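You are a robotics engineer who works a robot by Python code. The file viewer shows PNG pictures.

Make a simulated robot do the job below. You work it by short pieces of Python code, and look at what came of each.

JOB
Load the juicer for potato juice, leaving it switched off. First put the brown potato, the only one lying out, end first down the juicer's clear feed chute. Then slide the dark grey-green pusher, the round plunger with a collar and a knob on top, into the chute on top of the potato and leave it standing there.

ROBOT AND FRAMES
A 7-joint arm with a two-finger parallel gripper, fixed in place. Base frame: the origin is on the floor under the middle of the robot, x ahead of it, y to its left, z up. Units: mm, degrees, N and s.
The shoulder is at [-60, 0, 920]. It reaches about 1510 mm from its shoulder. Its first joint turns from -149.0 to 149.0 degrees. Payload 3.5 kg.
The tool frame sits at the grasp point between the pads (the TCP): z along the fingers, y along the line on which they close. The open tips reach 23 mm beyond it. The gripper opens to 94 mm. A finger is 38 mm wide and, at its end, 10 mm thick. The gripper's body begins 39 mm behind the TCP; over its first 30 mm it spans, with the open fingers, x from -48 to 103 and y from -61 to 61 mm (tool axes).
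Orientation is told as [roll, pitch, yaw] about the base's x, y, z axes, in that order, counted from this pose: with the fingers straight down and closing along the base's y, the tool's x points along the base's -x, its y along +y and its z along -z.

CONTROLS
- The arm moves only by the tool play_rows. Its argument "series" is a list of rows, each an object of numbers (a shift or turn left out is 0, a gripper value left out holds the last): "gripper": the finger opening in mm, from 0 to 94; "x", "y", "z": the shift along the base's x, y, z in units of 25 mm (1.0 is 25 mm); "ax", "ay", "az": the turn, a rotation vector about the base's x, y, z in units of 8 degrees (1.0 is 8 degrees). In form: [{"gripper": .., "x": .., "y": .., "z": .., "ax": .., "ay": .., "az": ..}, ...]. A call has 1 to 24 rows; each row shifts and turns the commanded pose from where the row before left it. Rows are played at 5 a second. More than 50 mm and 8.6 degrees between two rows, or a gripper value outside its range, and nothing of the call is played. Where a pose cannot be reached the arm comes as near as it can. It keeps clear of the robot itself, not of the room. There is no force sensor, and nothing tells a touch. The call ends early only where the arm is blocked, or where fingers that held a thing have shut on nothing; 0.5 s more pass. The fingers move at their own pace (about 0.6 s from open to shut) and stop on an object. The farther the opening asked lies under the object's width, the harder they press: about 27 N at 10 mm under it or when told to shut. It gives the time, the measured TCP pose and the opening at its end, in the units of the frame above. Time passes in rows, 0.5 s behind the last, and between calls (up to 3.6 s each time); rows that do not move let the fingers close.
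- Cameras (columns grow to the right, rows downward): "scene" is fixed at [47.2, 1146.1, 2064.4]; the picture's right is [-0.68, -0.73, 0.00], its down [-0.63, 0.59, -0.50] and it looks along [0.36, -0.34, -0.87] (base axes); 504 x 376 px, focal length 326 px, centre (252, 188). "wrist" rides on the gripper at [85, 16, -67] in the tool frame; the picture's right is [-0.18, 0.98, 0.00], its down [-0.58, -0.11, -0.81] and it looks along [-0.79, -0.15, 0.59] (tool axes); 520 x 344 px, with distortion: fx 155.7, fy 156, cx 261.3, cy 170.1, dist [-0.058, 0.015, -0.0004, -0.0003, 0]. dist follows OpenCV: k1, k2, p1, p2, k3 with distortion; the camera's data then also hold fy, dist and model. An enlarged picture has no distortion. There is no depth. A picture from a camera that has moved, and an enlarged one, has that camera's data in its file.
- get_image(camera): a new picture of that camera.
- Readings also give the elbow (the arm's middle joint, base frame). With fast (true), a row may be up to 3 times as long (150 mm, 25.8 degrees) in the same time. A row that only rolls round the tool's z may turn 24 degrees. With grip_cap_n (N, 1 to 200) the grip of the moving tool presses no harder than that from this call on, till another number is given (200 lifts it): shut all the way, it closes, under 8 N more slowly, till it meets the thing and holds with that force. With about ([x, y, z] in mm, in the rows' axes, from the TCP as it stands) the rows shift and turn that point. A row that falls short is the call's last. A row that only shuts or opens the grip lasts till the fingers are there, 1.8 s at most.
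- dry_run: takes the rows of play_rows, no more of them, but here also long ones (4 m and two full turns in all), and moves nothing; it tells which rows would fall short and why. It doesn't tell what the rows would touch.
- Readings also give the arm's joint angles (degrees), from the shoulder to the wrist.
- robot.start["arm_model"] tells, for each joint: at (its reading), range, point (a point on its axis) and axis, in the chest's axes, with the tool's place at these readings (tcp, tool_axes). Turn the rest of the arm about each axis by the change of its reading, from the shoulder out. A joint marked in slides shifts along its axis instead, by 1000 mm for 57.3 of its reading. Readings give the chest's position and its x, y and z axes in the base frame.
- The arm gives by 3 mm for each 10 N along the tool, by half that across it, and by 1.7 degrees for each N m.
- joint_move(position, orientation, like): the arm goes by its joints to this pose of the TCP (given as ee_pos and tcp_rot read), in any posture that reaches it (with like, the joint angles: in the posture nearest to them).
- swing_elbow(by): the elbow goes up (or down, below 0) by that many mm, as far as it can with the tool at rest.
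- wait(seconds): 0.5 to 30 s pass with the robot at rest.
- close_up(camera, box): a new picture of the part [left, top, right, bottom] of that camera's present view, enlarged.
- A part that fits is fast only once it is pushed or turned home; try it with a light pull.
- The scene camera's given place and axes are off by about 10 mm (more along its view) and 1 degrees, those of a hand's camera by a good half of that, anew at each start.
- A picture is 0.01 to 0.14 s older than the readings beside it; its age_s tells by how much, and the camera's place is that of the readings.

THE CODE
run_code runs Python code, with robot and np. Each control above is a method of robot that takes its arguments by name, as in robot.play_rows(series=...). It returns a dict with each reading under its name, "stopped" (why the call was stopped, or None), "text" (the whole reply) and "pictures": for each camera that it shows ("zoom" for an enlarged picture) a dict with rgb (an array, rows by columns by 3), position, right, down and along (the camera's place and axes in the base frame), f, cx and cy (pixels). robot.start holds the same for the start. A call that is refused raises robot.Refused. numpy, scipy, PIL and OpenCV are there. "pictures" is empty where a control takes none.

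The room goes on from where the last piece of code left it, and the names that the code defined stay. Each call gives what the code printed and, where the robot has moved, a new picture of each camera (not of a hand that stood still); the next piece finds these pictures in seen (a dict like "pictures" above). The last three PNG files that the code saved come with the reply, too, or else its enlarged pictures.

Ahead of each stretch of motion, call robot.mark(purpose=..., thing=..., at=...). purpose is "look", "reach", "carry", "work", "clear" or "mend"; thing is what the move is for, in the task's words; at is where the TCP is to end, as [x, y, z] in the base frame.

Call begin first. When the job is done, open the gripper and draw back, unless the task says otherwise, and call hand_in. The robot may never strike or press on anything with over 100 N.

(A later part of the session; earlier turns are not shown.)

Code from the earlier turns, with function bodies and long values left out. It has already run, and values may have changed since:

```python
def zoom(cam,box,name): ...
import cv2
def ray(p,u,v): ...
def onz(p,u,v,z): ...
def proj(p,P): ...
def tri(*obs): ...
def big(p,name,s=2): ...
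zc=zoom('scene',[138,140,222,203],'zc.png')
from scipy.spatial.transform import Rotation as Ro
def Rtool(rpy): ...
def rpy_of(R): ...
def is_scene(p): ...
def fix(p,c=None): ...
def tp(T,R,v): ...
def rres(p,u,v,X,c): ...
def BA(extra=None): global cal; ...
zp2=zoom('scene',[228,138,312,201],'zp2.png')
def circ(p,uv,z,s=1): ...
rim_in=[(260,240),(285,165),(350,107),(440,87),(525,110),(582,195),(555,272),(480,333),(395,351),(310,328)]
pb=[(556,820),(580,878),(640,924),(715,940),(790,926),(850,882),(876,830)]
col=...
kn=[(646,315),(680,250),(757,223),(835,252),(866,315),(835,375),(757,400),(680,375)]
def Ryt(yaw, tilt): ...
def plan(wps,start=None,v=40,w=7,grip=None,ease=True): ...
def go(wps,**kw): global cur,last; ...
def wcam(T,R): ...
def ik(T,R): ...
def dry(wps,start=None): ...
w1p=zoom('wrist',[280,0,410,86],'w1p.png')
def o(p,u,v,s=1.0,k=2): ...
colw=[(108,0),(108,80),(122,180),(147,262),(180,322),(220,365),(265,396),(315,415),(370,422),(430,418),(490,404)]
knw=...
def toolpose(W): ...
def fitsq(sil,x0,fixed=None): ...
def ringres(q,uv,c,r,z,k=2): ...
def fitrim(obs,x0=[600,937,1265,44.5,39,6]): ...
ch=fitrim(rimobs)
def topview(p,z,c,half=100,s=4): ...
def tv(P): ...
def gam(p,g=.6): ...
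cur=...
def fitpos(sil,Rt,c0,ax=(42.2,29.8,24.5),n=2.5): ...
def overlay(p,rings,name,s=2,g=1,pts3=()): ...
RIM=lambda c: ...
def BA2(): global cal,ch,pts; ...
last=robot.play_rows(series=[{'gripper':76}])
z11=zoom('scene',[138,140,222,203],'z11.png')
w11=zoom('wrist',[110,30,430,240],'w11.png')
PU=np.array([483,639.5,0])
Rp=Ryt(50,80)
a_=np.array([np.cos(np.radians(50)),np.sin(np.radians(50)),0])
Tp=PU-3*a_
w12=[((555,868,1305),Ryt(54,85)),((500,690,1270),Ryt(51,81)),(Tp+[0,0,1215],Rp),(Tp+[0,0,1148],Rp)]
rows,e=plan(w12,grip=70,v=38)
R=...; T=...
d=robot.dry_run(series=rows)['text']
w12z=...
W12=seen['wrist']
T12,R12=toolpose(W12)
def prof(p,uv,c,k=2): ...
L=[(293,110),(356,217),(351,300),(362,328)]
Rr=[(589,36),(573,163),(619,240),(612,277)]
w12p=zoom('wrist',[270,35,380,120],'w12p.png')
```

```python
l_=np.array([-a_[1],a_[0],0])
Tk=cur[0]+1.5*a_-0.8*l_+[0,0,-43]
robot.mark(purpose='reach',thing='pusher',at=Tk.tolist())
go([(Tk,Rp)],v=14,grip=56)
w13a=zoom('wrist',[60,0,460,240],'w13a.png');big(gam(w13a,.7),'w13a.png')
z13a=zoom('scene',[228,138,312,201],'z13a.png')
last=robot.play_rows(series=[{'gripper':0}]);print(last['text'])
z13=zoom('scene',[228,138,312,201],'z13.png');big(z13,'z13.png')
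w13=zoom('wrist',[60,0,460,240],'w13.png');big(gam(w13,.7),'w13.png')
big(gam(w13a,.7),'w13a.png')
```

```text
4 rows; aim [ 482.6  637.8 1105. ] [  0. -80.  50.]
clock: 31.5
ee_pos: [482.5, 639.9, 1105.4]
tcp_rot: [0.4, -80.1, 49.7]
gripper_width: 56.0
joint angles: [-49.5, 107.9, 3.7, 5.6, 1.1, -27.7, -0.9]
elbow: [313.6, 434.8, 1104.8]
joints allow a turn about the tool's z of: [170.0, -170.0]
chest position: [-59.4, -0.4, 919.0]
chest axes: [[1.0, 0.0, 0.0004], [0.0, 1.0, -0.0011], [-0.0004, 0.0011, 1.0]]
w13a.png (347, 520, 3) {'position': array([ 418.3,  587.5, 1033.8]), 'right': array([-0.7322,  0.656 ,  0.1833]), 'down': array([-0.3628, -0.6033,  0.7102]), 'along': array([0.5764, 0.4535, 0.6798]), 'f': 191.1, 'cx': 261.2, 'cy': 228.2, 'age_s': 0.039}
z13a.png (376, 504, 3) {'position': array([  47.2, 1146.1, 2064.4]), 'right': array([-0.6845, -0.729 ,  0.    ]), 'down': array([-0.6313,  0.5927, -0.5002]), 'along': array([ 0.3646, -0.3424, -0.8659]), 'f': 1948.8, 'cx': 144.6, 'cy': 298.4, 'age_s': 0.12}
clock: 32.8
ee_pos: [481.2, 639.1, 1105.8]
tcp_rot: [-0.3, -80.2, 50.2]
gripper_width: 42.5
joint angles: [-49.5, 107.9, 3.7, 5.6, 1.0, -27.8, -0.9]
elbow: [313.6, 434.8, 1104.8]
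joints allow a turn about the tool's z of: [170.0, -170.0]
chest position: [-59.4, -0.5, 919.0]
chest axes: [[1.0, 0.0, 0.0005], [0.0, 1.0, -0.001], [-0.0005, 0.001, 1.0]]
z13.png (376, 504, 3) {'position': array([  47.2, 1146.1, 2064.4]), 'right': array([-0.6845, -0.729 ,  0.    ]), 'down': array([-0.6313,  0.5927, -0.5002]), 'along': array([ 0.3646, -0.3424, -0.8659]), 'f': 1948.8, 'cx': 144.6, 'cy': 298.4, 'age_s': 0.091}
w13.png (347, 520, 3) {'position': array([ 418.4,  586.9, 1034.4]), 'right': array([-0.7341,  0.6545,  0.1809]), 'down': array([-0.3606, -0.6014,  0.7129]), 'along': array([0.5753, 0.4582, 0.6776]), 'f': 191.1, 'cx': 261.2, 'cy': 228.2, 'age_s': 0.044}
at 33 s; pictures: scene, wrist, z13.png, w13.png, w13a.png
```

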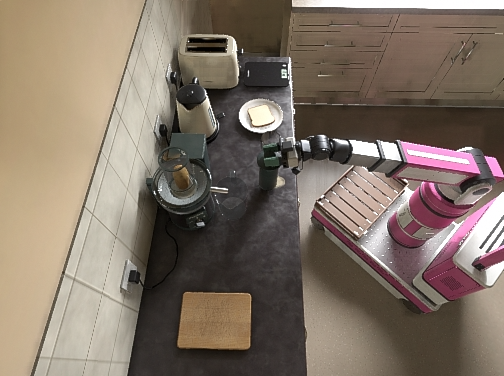

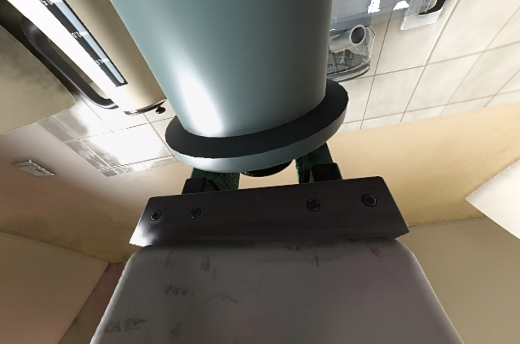

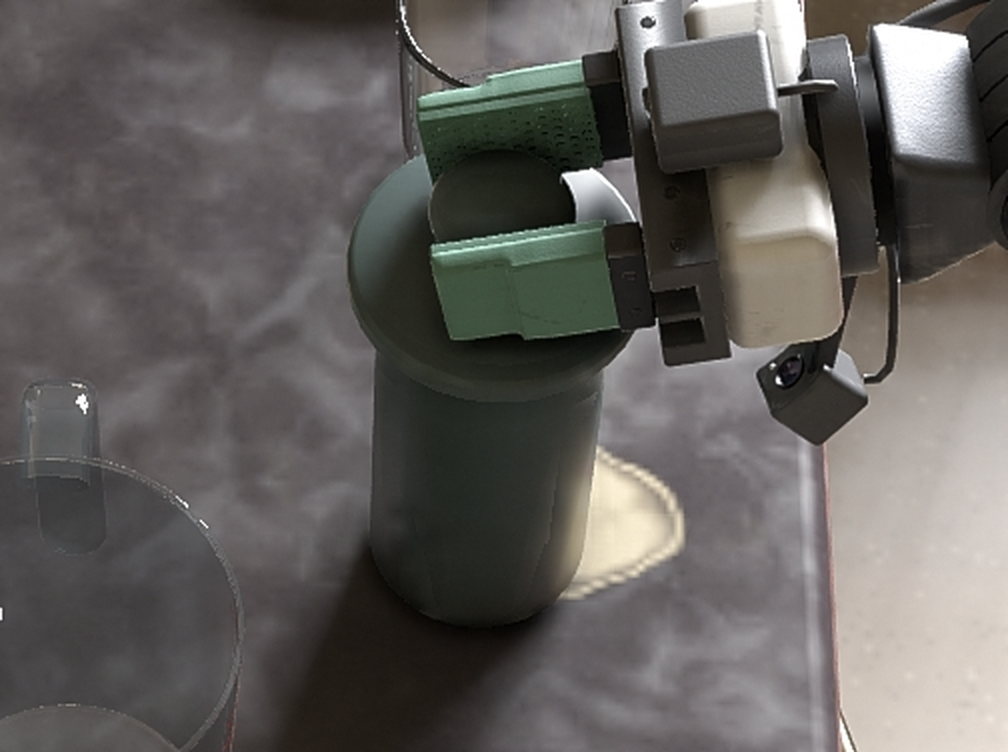

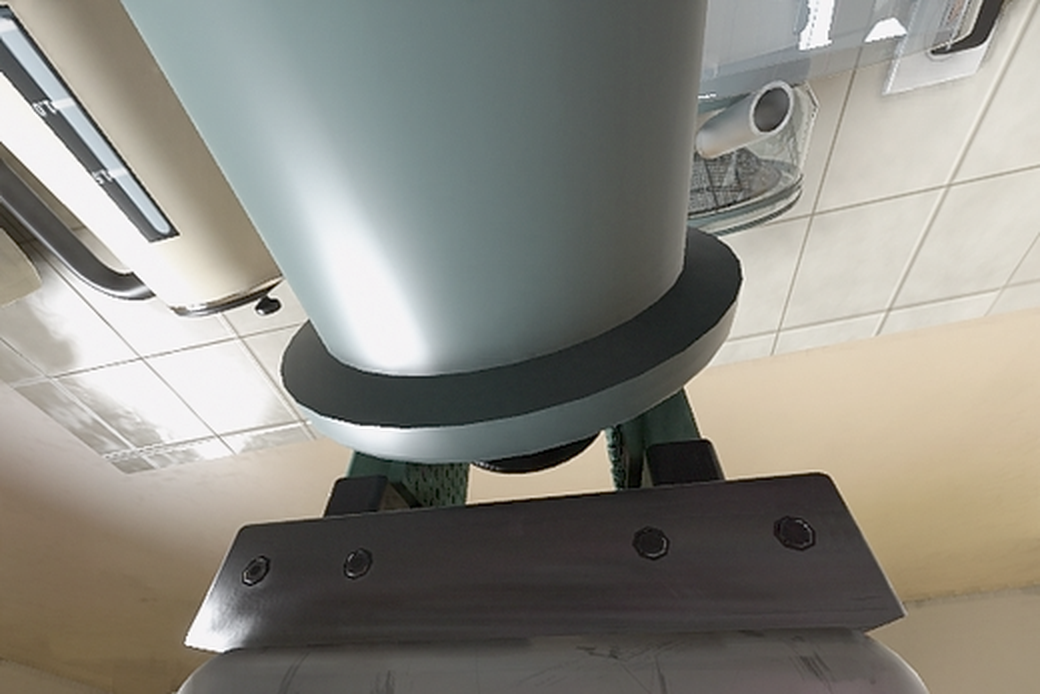

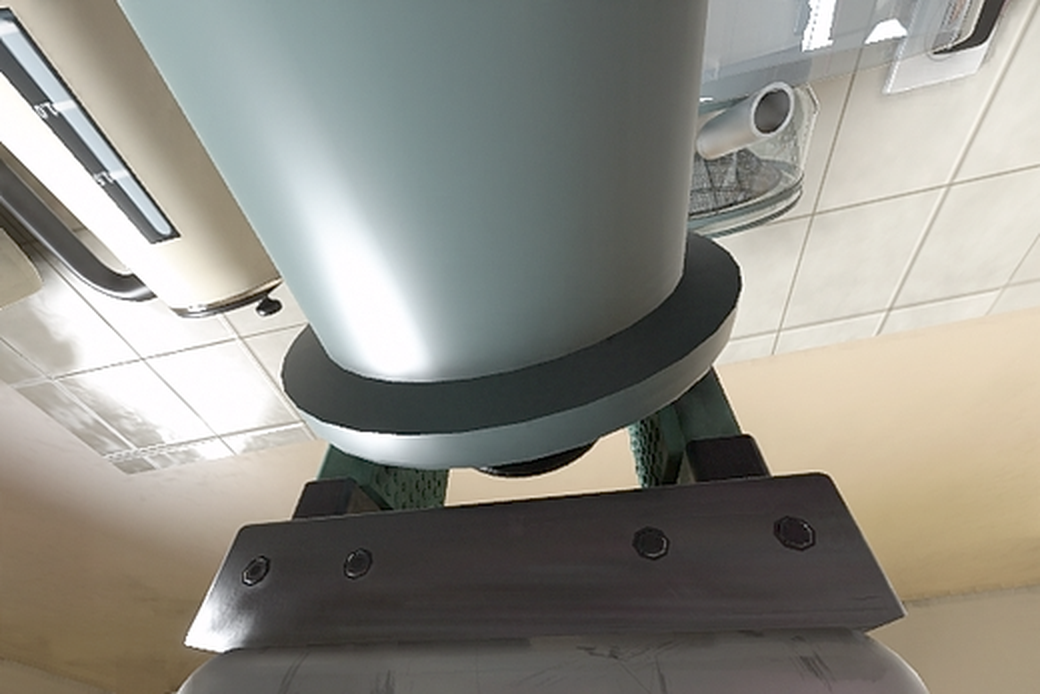

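```python
Rq=Ryt(55,80);Tq=np.array([596.2,934.1,1480.])
p0=cur[0].copy()
r1,e1=plan([(p0+[0,0,20],Rp)],v=10)
w14=[(p0+[0,0,110],Rp),((497,675,1390),Ryt(51,80)),((545,800,1492),Ryt(53,80)),((585,905,1492),Ryt(54.5,80)),(Tq,Rq)]
r2,e2=plan(w14,start=e1,v=35);rows=r1+r2
d=robot.dry_run(series=rows)['text'];print(len(rows),d,[ik(*w) for w in w14])
if 'every row' in d:
    robot.mark(purpose='carry',thing='pusher',at=[596.2,934.1,1387])
    last=robot.play_rows(series=rows);cur=e2;print(last['text'])
```

```text
20 every row is in reach [{'az': np.float64(49.5), 'el': np.float64(25.9), 'L': 743, 'bend': np.float64(35.9)}, {'az': np.float64(50.3), 'el': np.float64(35.3), 'L': 864, 'bend': np.float64(45.3)}, {'az': np.float64(52.8), 'el': np.float64(35.8), 'L': 1028, 'bend': np.float64(45.8)}, {'az': np.float64(54.5), 'el': np.float64(32.6), 'L': 1117, 'bend': np.float64(42.6)}, {'az': np.float64(54.9), 'el': np.float64(31.2), 'L': 1137, 'bend': np.float64(41.2)}]
clock: 37.3
ee_pos: [596.7, 937.5, 1479.8]
tcp_rot: [-0.9, -80.0, 55.9]
gripper_width: 42.5
joint angles: [-54.8, 121.3, 16.3, 18.0, 0.3, -41.3, -0.4]
elbow: [449.2, 723.7, 1458.9]
joints allow a turn about the tool's z of: [170.0, -170.0]
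chest position: [-59.3, 0.1, 919.0]
chest axes: [[1.0, 0.0, 0.0003], [0.0, 1.0, -0.0016], [-0.0003, 0.0016, 1.0]]
at 37 s; pictures: scene, wrist
```

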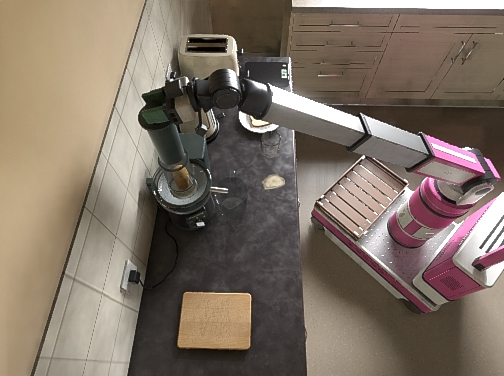

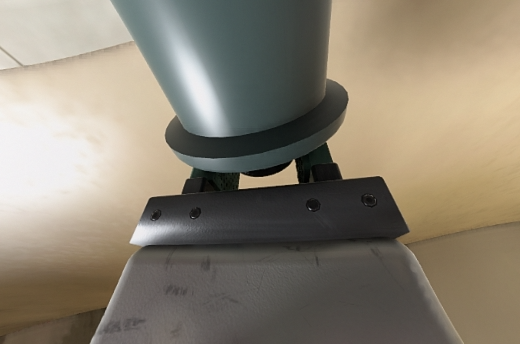

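```python
W14=seen['wrist'];T14,R14=toolpose(W14);print(T14,np.degrees(Ro.from_matrix(R14@Rq.T).as_rotvec()))
w14z=zoom('wrist',[60,0,460,240],'w14.png');big(gam(w14z,.7),'w14.png')
z14=zoom('scene',[132,120,216,183],'z14.png')
zbot=T14[2]-199.3
overlay(z14,[((ch[0],ch[1],zbot+2.5,37),(255,255,0))],'z14o.png',s=3,g=.6)
big(gam(z14,.55),'z14.png',3)
```

```text
[ 597.09097309  936.2420681  1480.19283501] [-0.15960618 -0.11615943  0.04303761]
w14.png (347, 520, 3) {'position': array([ 537.7,  878.8, 1407.7]), 'right': array([-0.7872,  0.5904,  0.1778]), 'down': array([-0.3101, -0.6284,  0.7133]), 'along': array([0.5329, 0.5064, 0.6779]), 'f': 191.1, 'cx': 261.2, 'cy': 228.2, 'age_s': 0.043}
z14.png (376, 504, 3) {'position': array([  47.2, 1146.1, 2064.4]), 'right': array([-0.6845, -0.729 ,  0.    ]), 'down': array([-0.6313,  0.5927, -0.5002]), 'along': array([ 0.3646, -0.3424, -0.8659]), 'f': 1948.8, 'cx': 717.5, 'cy': 405.8, 'age_s': 0.091}
at 37 s; pictures: w14.png, z14o.png, z14.png
```

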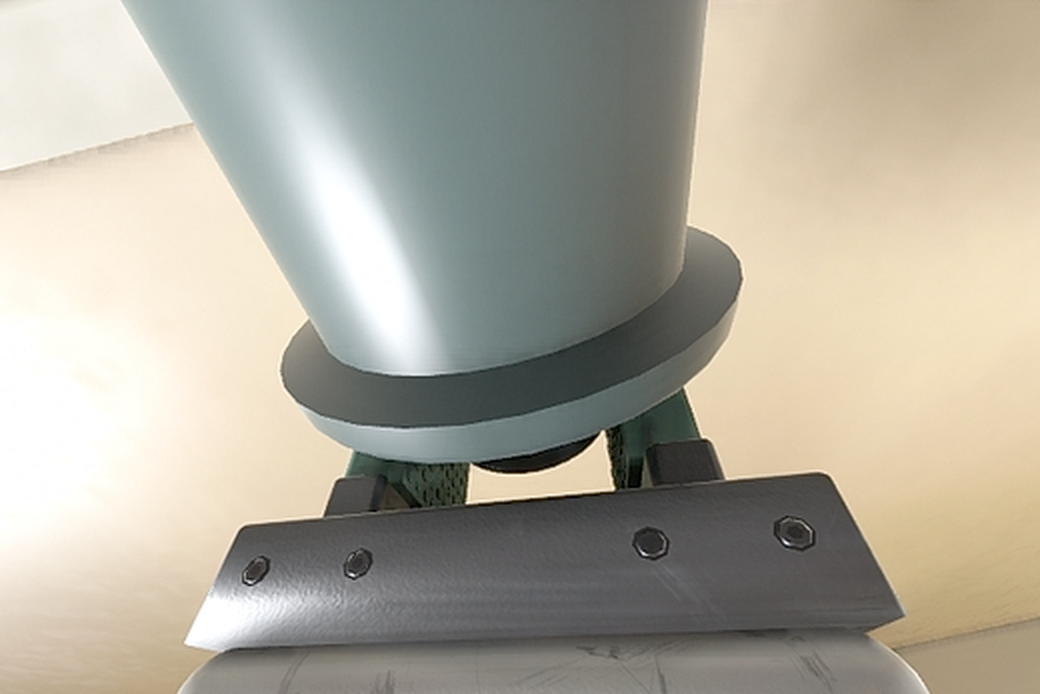

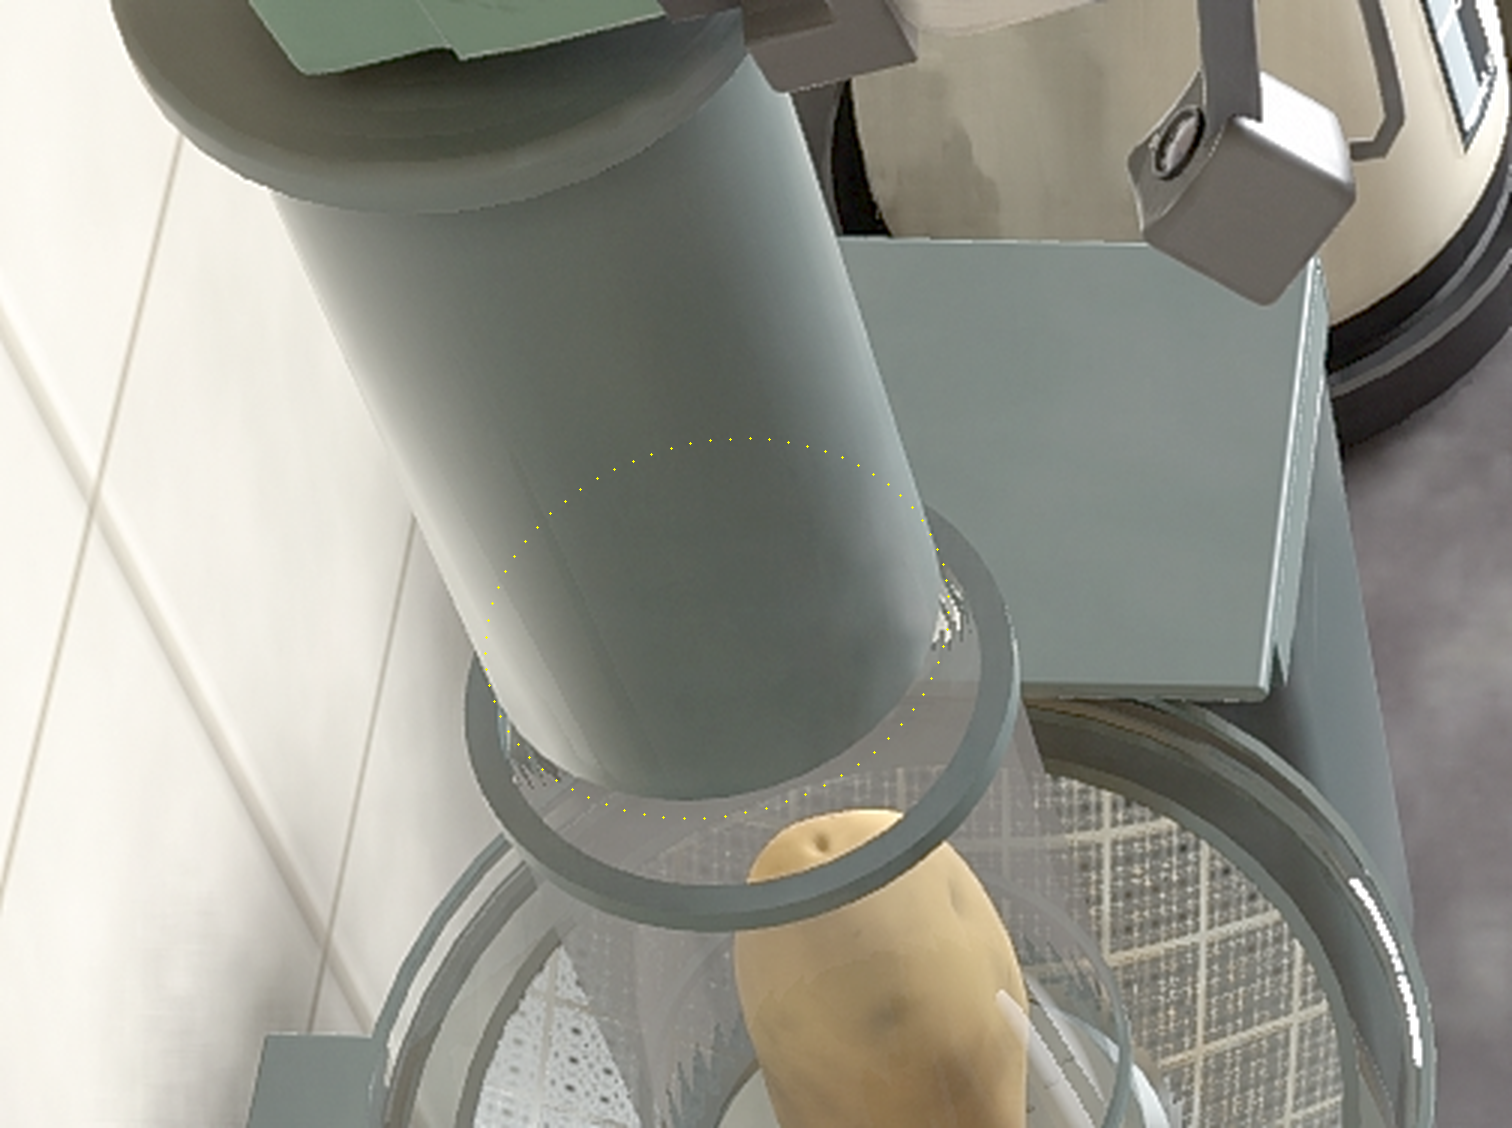

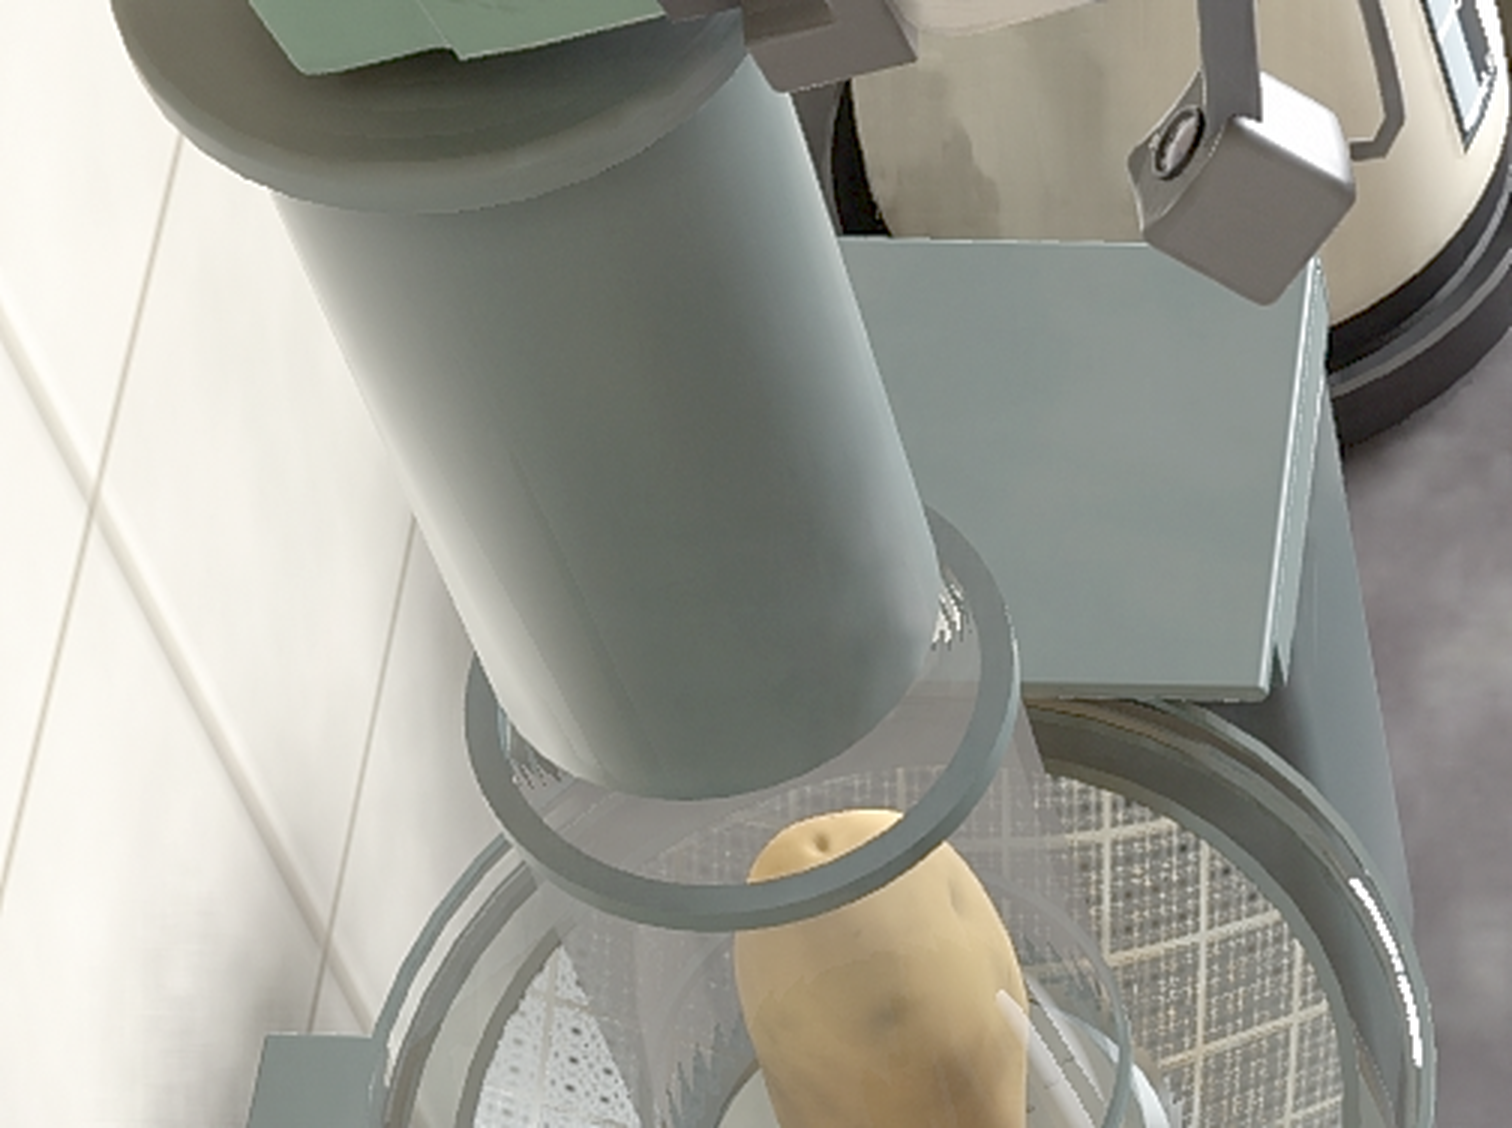

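```python
pb14=[(505,722),(540,757),(600,786),(680,800),(760,789),(830,759),(890,707),(925,652),(938,600)]
for z in(909,912,915):
    a=circ(zp2,pb,z,3);b=circ(z14,pb14,z+(1480-1105.8),3);print(a.round(1),b.round(1))
print('rim in scene',circ(zc,rim_in,ch[2],2).round(1),circ(z14,[(499,720),(520,800),(580,857),(700,886),(820,864),(900,820),(960,745),(982,660),(965,590)],ch[2],3).round(1))
z14b=zoom('scene',[122,80,206,143],'z14b.png')
overlay(z14b,[((ch[0],ch[1],1078+374.2,45.3),(255,255,0))],'z14b.png',s=2,g=.6,pts3=[tp([596.9,936.9,1480],Rq,[x,y,23]) for x in(-19,19) for y in(31.2,-21.2)])
overlay(z13,[((482.6,640,1078,45.3),(255,255,0)),((482.6,640,913.5,37),(255,255,0))],'z13o.png',s=2,g=.6,pts3=[tp([481.9,639.5,1105.8],Rp,[x,y,23]) for x in(-19,19) for y in(31.2,-21.2)])
```

```text
[484.5 638.1 909.   37.    0.2] [ 601.6  936.1 1283.2   36.9    0.1]
[483.4 639.4 912.   36.9   0.2] [ 599.5  936.9 1286.2   36.8    0.1]
[482.2 640.7 915.   36.8   0.2] [ 597.3  937.7 1289.2   36.6    0.1]
rim in scene [ 597.6  937.3 1267.4   38.9    0.4] [ 597.5  937.2 1267.4   39.4    0.3]
z14b.png (376, 504, 3) {'position': array([  47.2, 1146.1, 2064.4]), 'right': array([-0.6845, -0.729 ,  0.    ]), 'down': array([-0.6313,  0.5927, -0.5002]), 'along': array([ 0.3646, -0.3424, -0.8659]), 'f': 1948.8, 'cx': 777.2, 'cy': 644.6, 'age_s': 0.091}
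at 37 s; pictures: z14b.png, z13o.png
```

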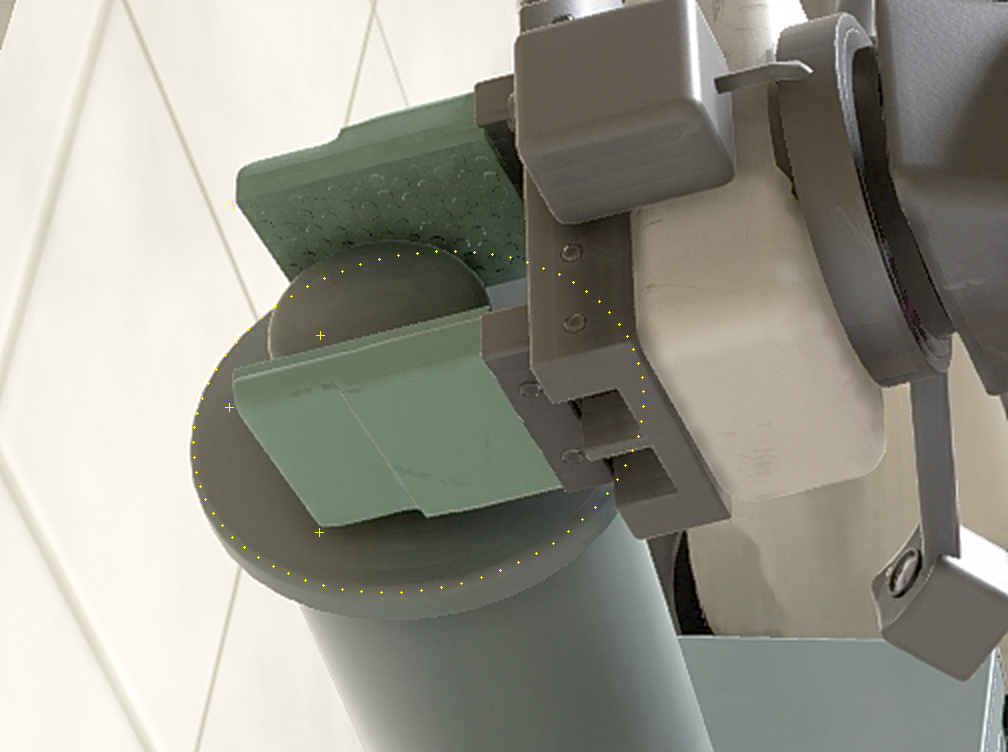

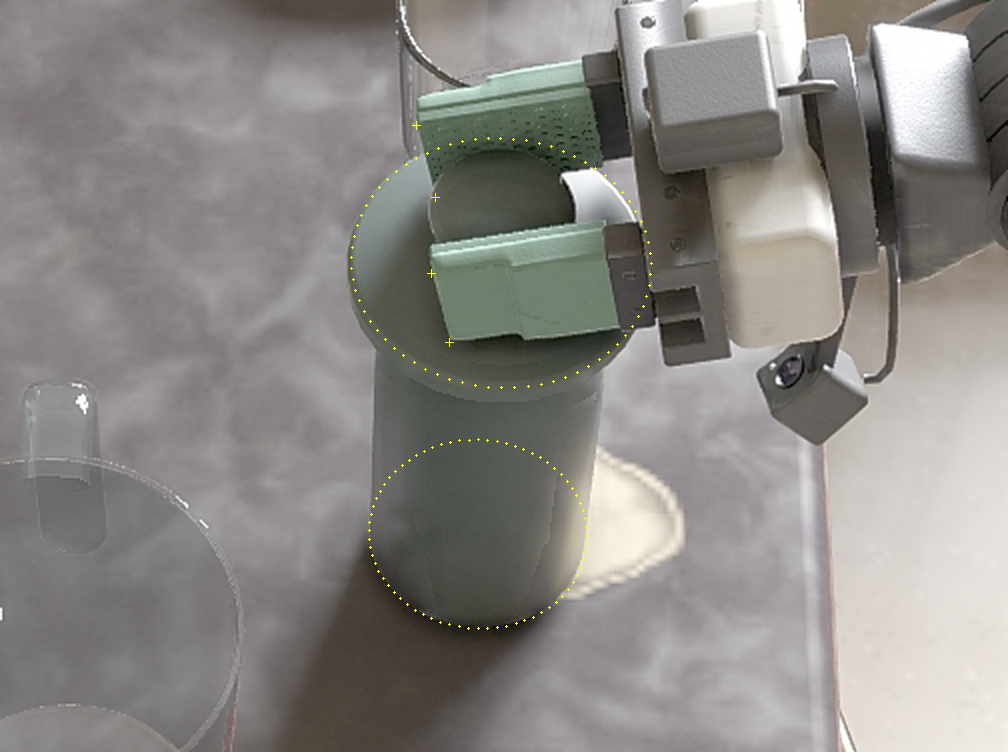

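```python
def edge(p):
    g=cv2.GaussianBlur(p['rgb'].mean(2).astype(np.float32),(0,0),1)
    return [int(np.argmax(np.abs(np.diff(g[5,40:100])))+40),int(np.argmax(np.abs(np.diff(g[5,330:380])))+330),int(np.argmax(np.abs(np.diff(g[175:200,200])))+175)]
e0=edge(w14z)
robot.mark(purpose='work',thing='pusher',at=[595.8,934.1,1387.5])
go([(np.array([595.8,934.1,1450.]),Rq)],v=6)
w15=robot.close_up(camera='wrist',box=[60,0,460,240])['pictures']['zoom'];e1=edge(w15);print(e0,e1)
if not last['stopped'] and abs(last['ee_pos'][2]-1450)<3.5 and np.abs(np.subtract(e0,e1)).max()<=3:
    go([(np.array([595.8,934.1,1387.5]),Rq)],v=10)
w16=zoom('wrist',[60,0,460,240],'w16.png');big(gam(w16,.7),'w16.png');print(edge(w16))
z16=zoom('scene',[138,132,222,195],'z16.png');big(gam(z16,.6),'z16.png')
```

```text
6 rows; aim [ 595.8  934.1 1450. ] [  0. -80.  55.]
clock: 38.8
ee_pos: [596.3, 936.1, 1448.3]
tcp_rot: [-0.8, -79.9, 55.9]
gripper_width: 42.5
joint angles: [-54.9, 120.0, 15.9, 17.5, 0.2, -40.0, -0.3]
elbow: [451.5, 722.0, 1435.0]
joints allow a turn about the tool's z of: [170.0, -170.0]
chest position: [-59.3, 0.1, 919.0]
chest axes: [[1.0, 0.0, 0.0003], [0.0, 1.0, -0.0016], [-0.0003, 0.0016, 1.0]]
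[63, 352, 187] [63, 352, 187]
7 rows; aim [ 595.8  934.1 1387.5] [  0. -80.  55.]
clock: 40.6
ee_pos: [593.4, 935.4, 1385.0]
tcp_rot: [-0.8, -80.0, 55.8]
gripper_width: 42.5
joint angles: [-54.9, 117.1, 15.0, 16.6, 0.1, -37.1, -0.2]
elbow: [447.3, 721.5, 1372.2]
joints allow a turn about the tool's z of: [170.0, -170.0]
chest position: [-59.3, 0.1, 919.0]
chest axes: [[1.0, 0.0, 0.0003], [0.0, 1.0, -0.0016], [-0.0003, 0.0016, 1.0]]
w16.png (347, 520, 3) {'position': array([ 535.2,  878.6, 1313.3]), 'right': array([-0.7869,  0.5907,  0.1789]), 'down': array([-0.3101, -0.629 ,  0.7129]), 'along': array([0.5336, 0.5055, 0.6781]), 'f': 191.1, 'cx': 261.2, 'cy': 228.2, 'age_s': 0.022}
[63, 352, 187]
z16.png (376, 504, 3) {'position': array([  47.2, 1146.1, 2064.4]), 'right': array([-0.6845, -0.729 ,  0.    ]), 'down': array([-0.6313,  0.5927, -0.5002]), 'along': array([ 0.3646, -0.3424, -0.8659]), 'f': 1948.8, 'cx': 681.7, 'cy': 334.2, 'age_s': 0.07}
at 41 s; pictures: scene, wrist, w16.png, z16.png
```

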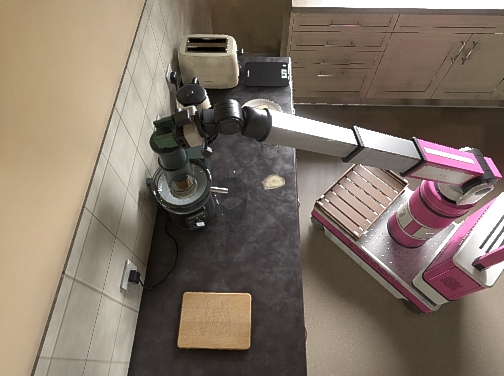

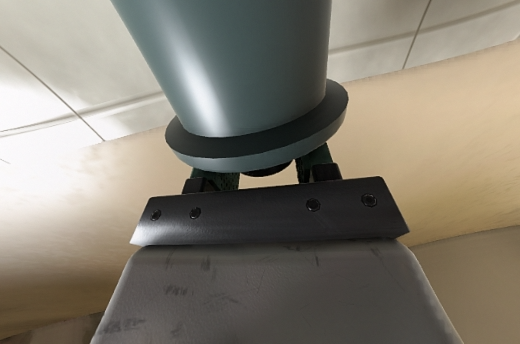

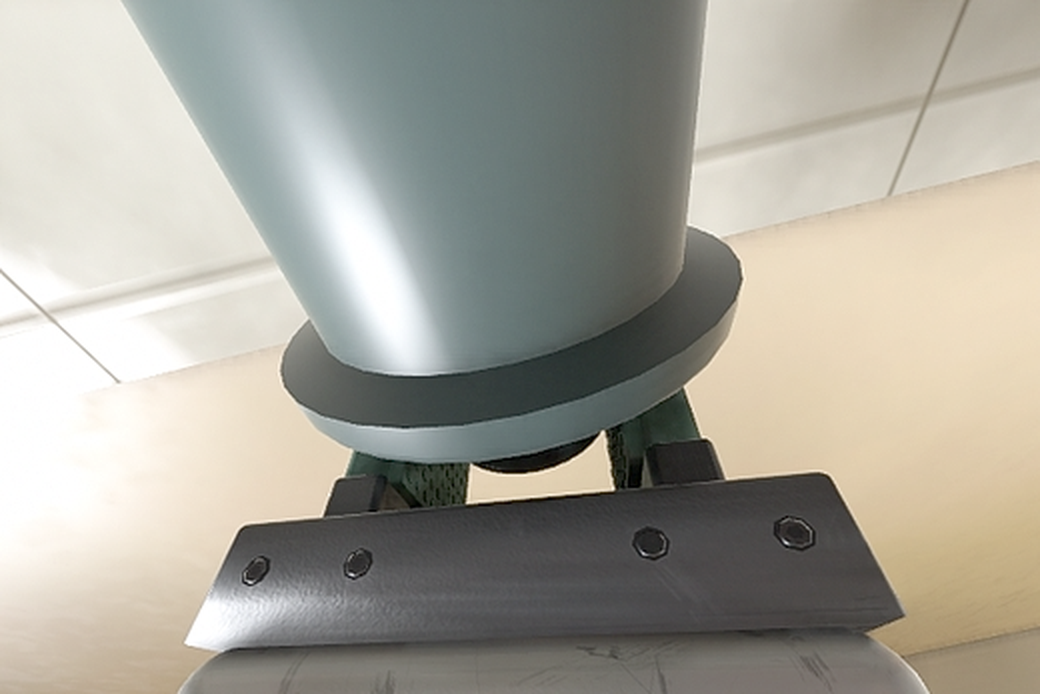

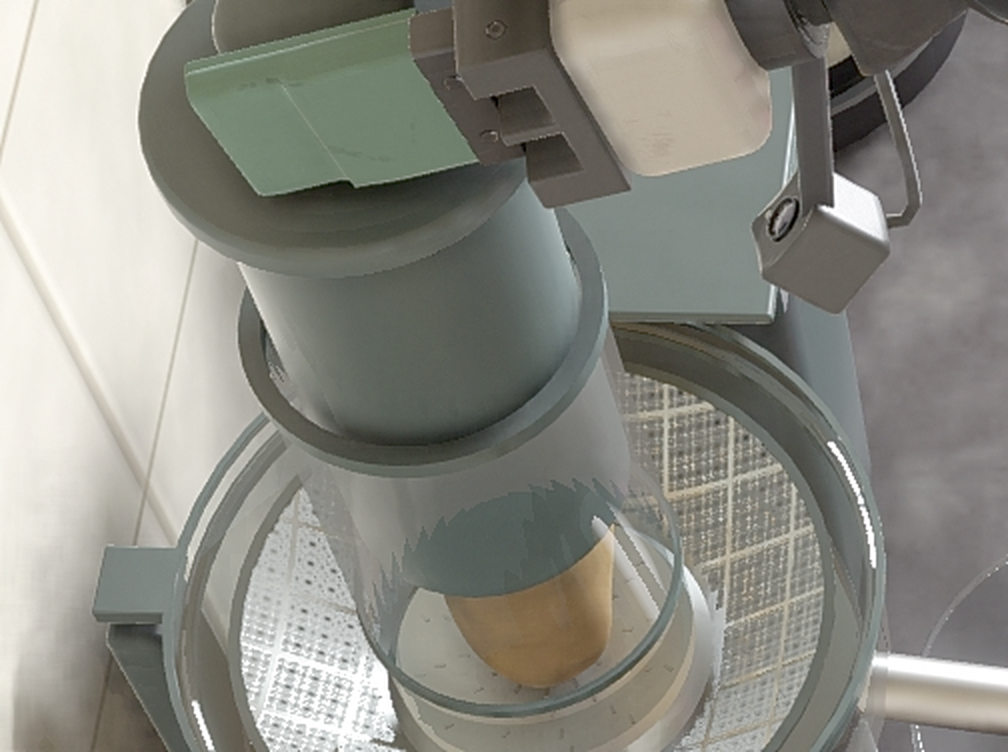

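```python
Te=cur[0]-170*Rq[:,2]
robot.mark(purpose='clear',thing='pusher',at=Te.tolist())
last=robot.play_rows(series=[{'gripper':76}]);print(last['gripper_width'])
w17=zoom('wrist',[60,0,460,240],'w17.png');big(gam(w17,.7),'w17.png')
go([(Te,Rq)],v=30,grip=94)
z17=zoom('scene',[130,112,250,202],'z17.png');big(gam(z17,.6),'z17.png')
z18=zoom('scene',[145,180,229,243],'z18.png');big(gam(z18,.6),'z18.png')
```

```text
76.7
w17.png (347, 520, 3) {'position': array([ 535.9,  878.5, 1313.3]), 'right': array([-0.7877,  0.5901,  0.1768]), 'down': array([-0.3104, -0.6282,  0.7135]), 'along': array([0.532 , 0.5071, 0.678 ]), 'f': 191.1, 'cx': 261.2, 'cy': 228.2, 'age_s': 0.041}
7 rows; aim [ 499.8  797.  1417. ] [  0. -80.  55.]
clock: 43.1
ee_pos: [497.7, 800.2, 1417.6]
tcp_rot: [-0.2, -79.9, 55.2]
gripper_width: 93.4
joint angles: [-55.0, 123.4, 11.3, 12.9, 0.0, -43.4, 0.1]
elbow: [351.0, 592.8, 1398.4]
joints allow a turn about the tool's z of: [170.0, -170.0]
chest position: [-59.4, -0.2, 919.0]
chest axes: [[1.0, 0.0, 0.0004], [0.0, 1.0, -0.0013], [-0.0004, 0.0013, 1.0]]
z17.png (376, 504, 3) {'position': array([  47.2, 1146.1, 2064.4]), 'right': array([-0.6845, -0.729 ,  0.    ]), 'down': array([-0.6313,  0.5927, -0.5002]), 'along': array([ 0.3646, -0.3424, -0.8659]), 'f': 1364.2, 'cx': 511.0, 'cy': 317.5, 'age_s': 0.113}
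z18.png (376, 504, 3) {'position': array([  47.2, 1146.1, 2064.4]), 'right': array([-0.6845, -0.729 ,  0.    ]), 'down': array([-0.6313,  0.5927, -0.5002]), 'along': array([ 0.3646, -0.3424, -0.8659]), 'f': 1948.8, 'cx': 639.9, 'cy': 47.7, 'age_s': 0.113}
at 43 s; pictures: scene, wrist, w17.png, z17.png, z18.png
```

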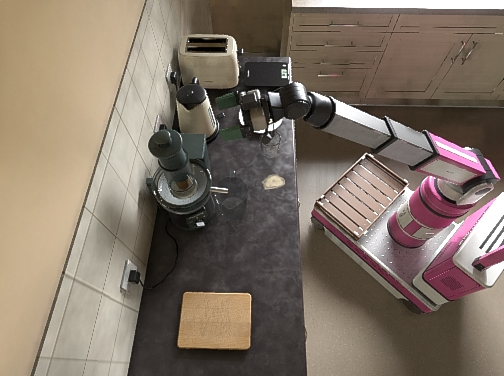

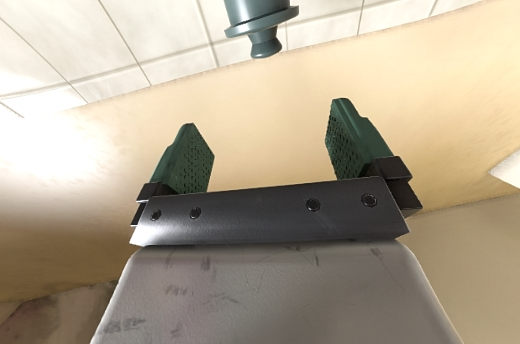

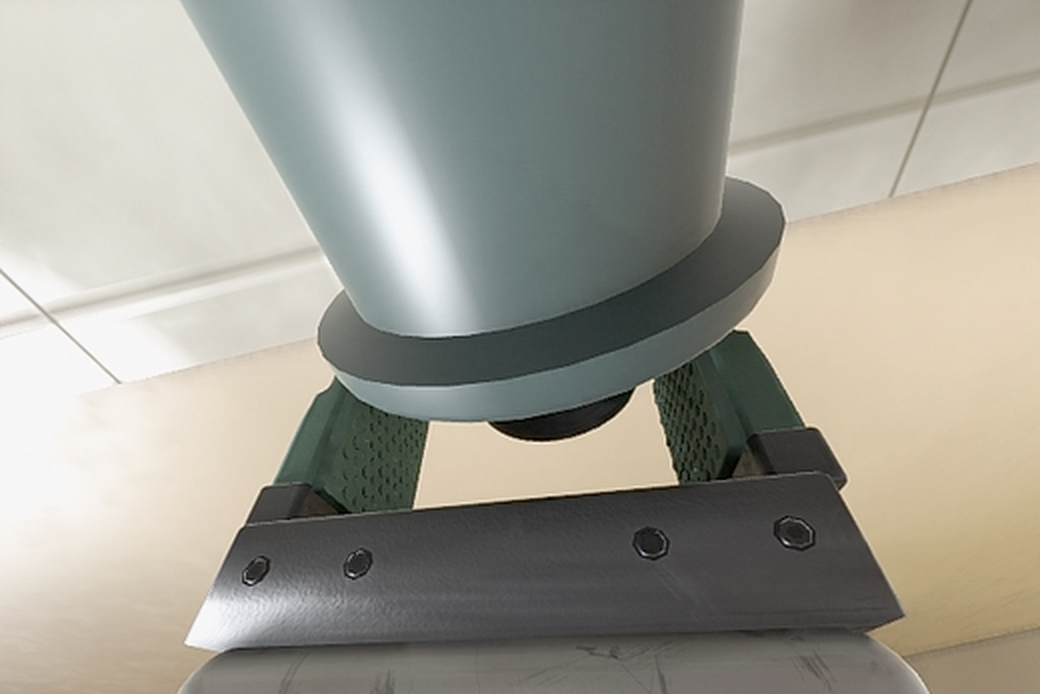

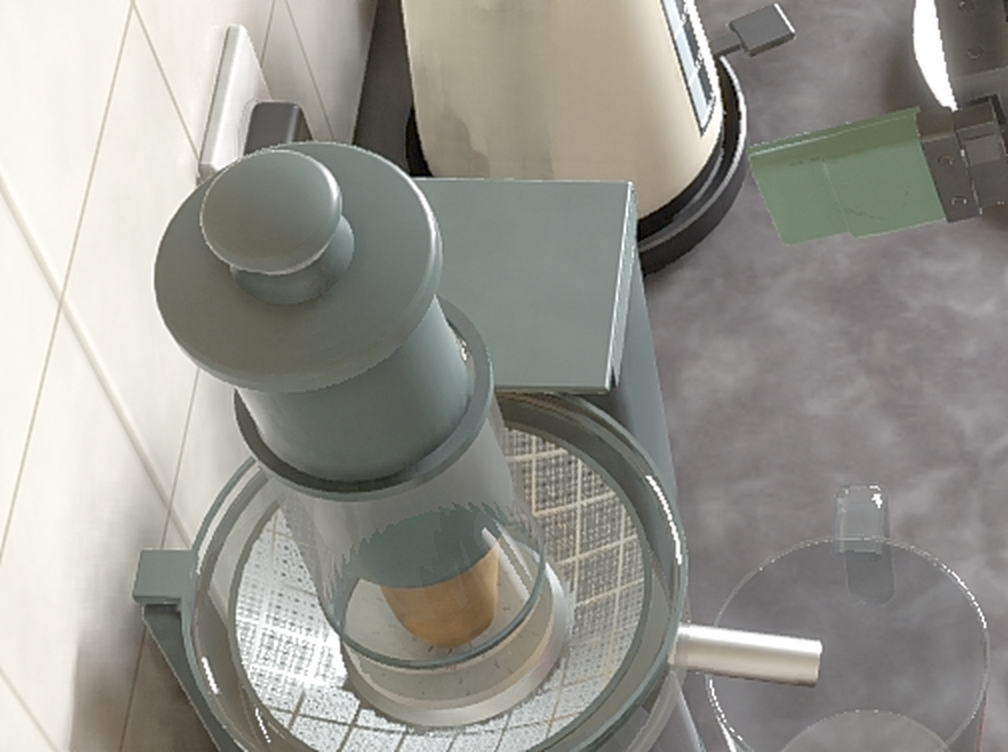

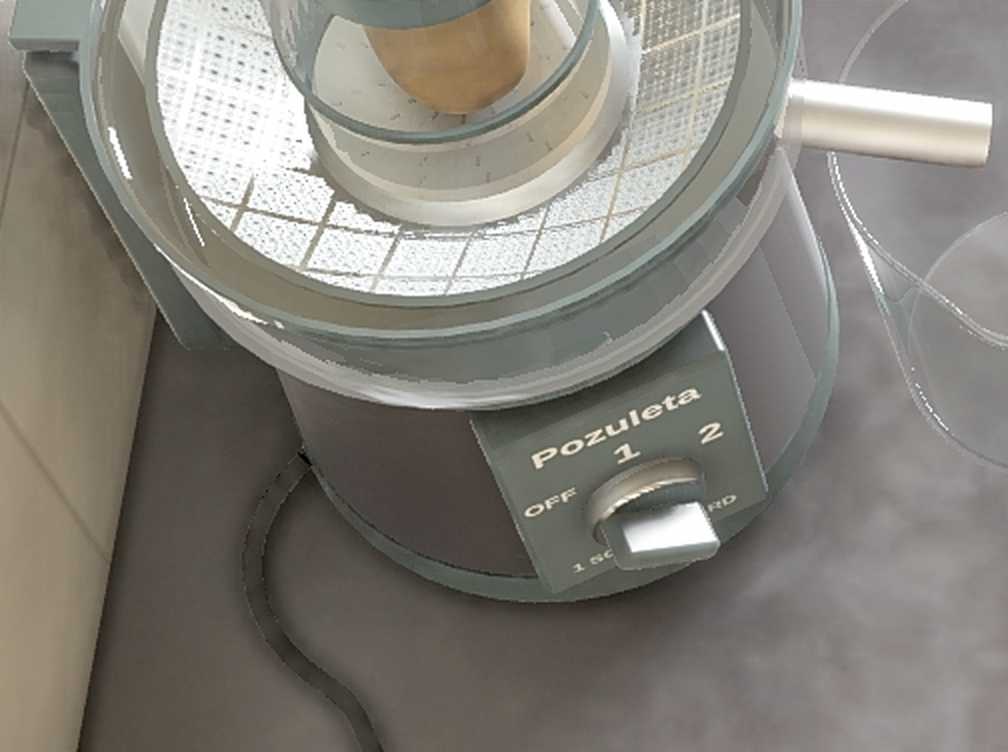

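```python
wf=zoom('wrist',[205,0,315,73],'wf.png');big(wf,'wf.png')
Wf=seen['wrist']
X,e=tri((fix(z17),271/2,210/2),(fix(Wf),266,50));print('knob centre',X.round(1),e,'pusher bottom',round(X[2]-(1104-906.5),1),'disc 1102 + potato 84')
big(seen['scene'],'sf.png',2)
```

```text
wf.png (347, 520, 3) {'position': array([ 438. ,  741.5, 1345.8]), 'right': array([-0.7866,  0.5904,  0.181 ]), 'down': array([-0.3075, -0.6285,  0.7144]), 'along': array([0.5355, 0.5063, 0.6759]), 'f': 674.4, 'cx': 265.5, 'cy': 774.9, 'age_s': 0.031}
knob centre [ 593.2  946.6 1378.6] [0.17861670047055214, 0.17861670047021871] pusher bottom 1181.1 disc 1102 + potato 84
at 43 s; pictures: wf.png, sf.png
```

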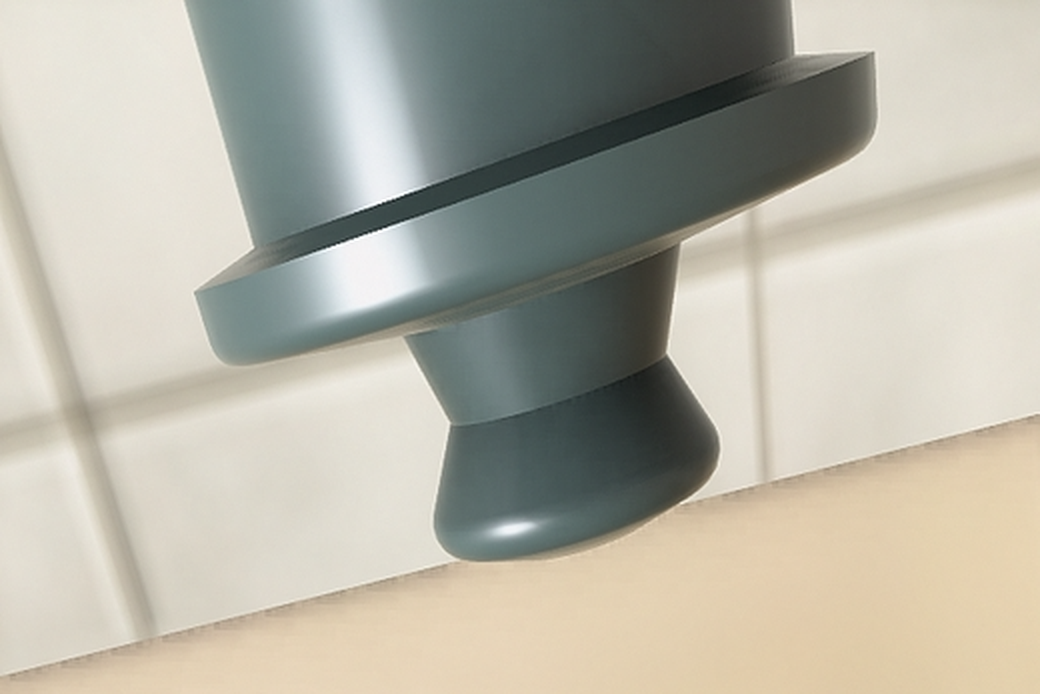

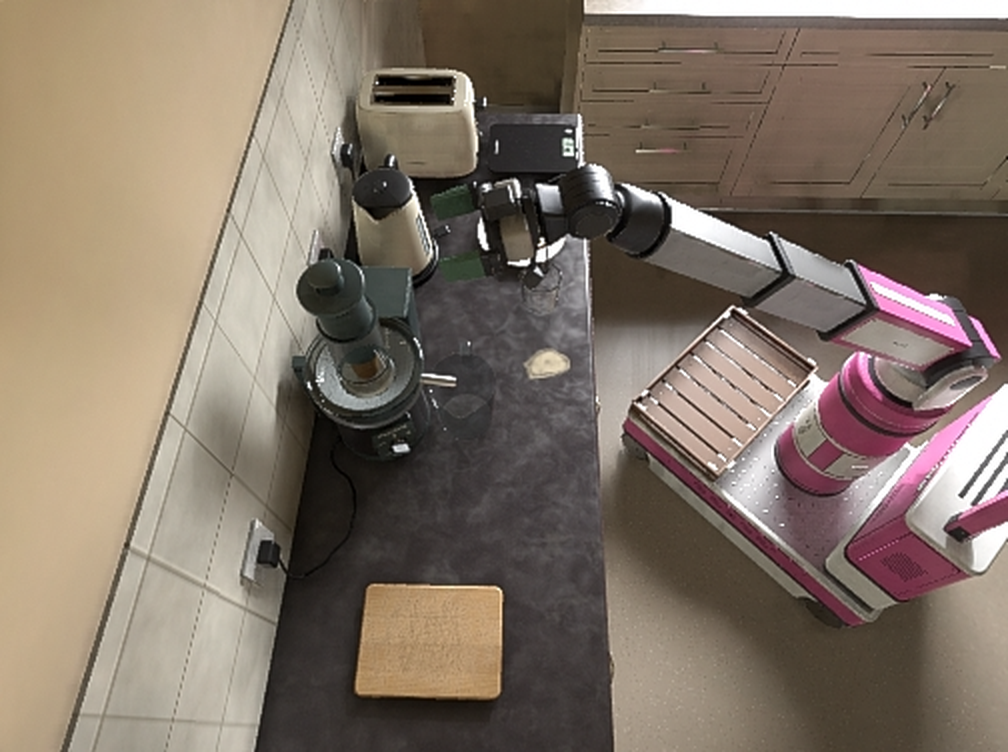

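Request:
hand_in()

```text
Handed in.
```

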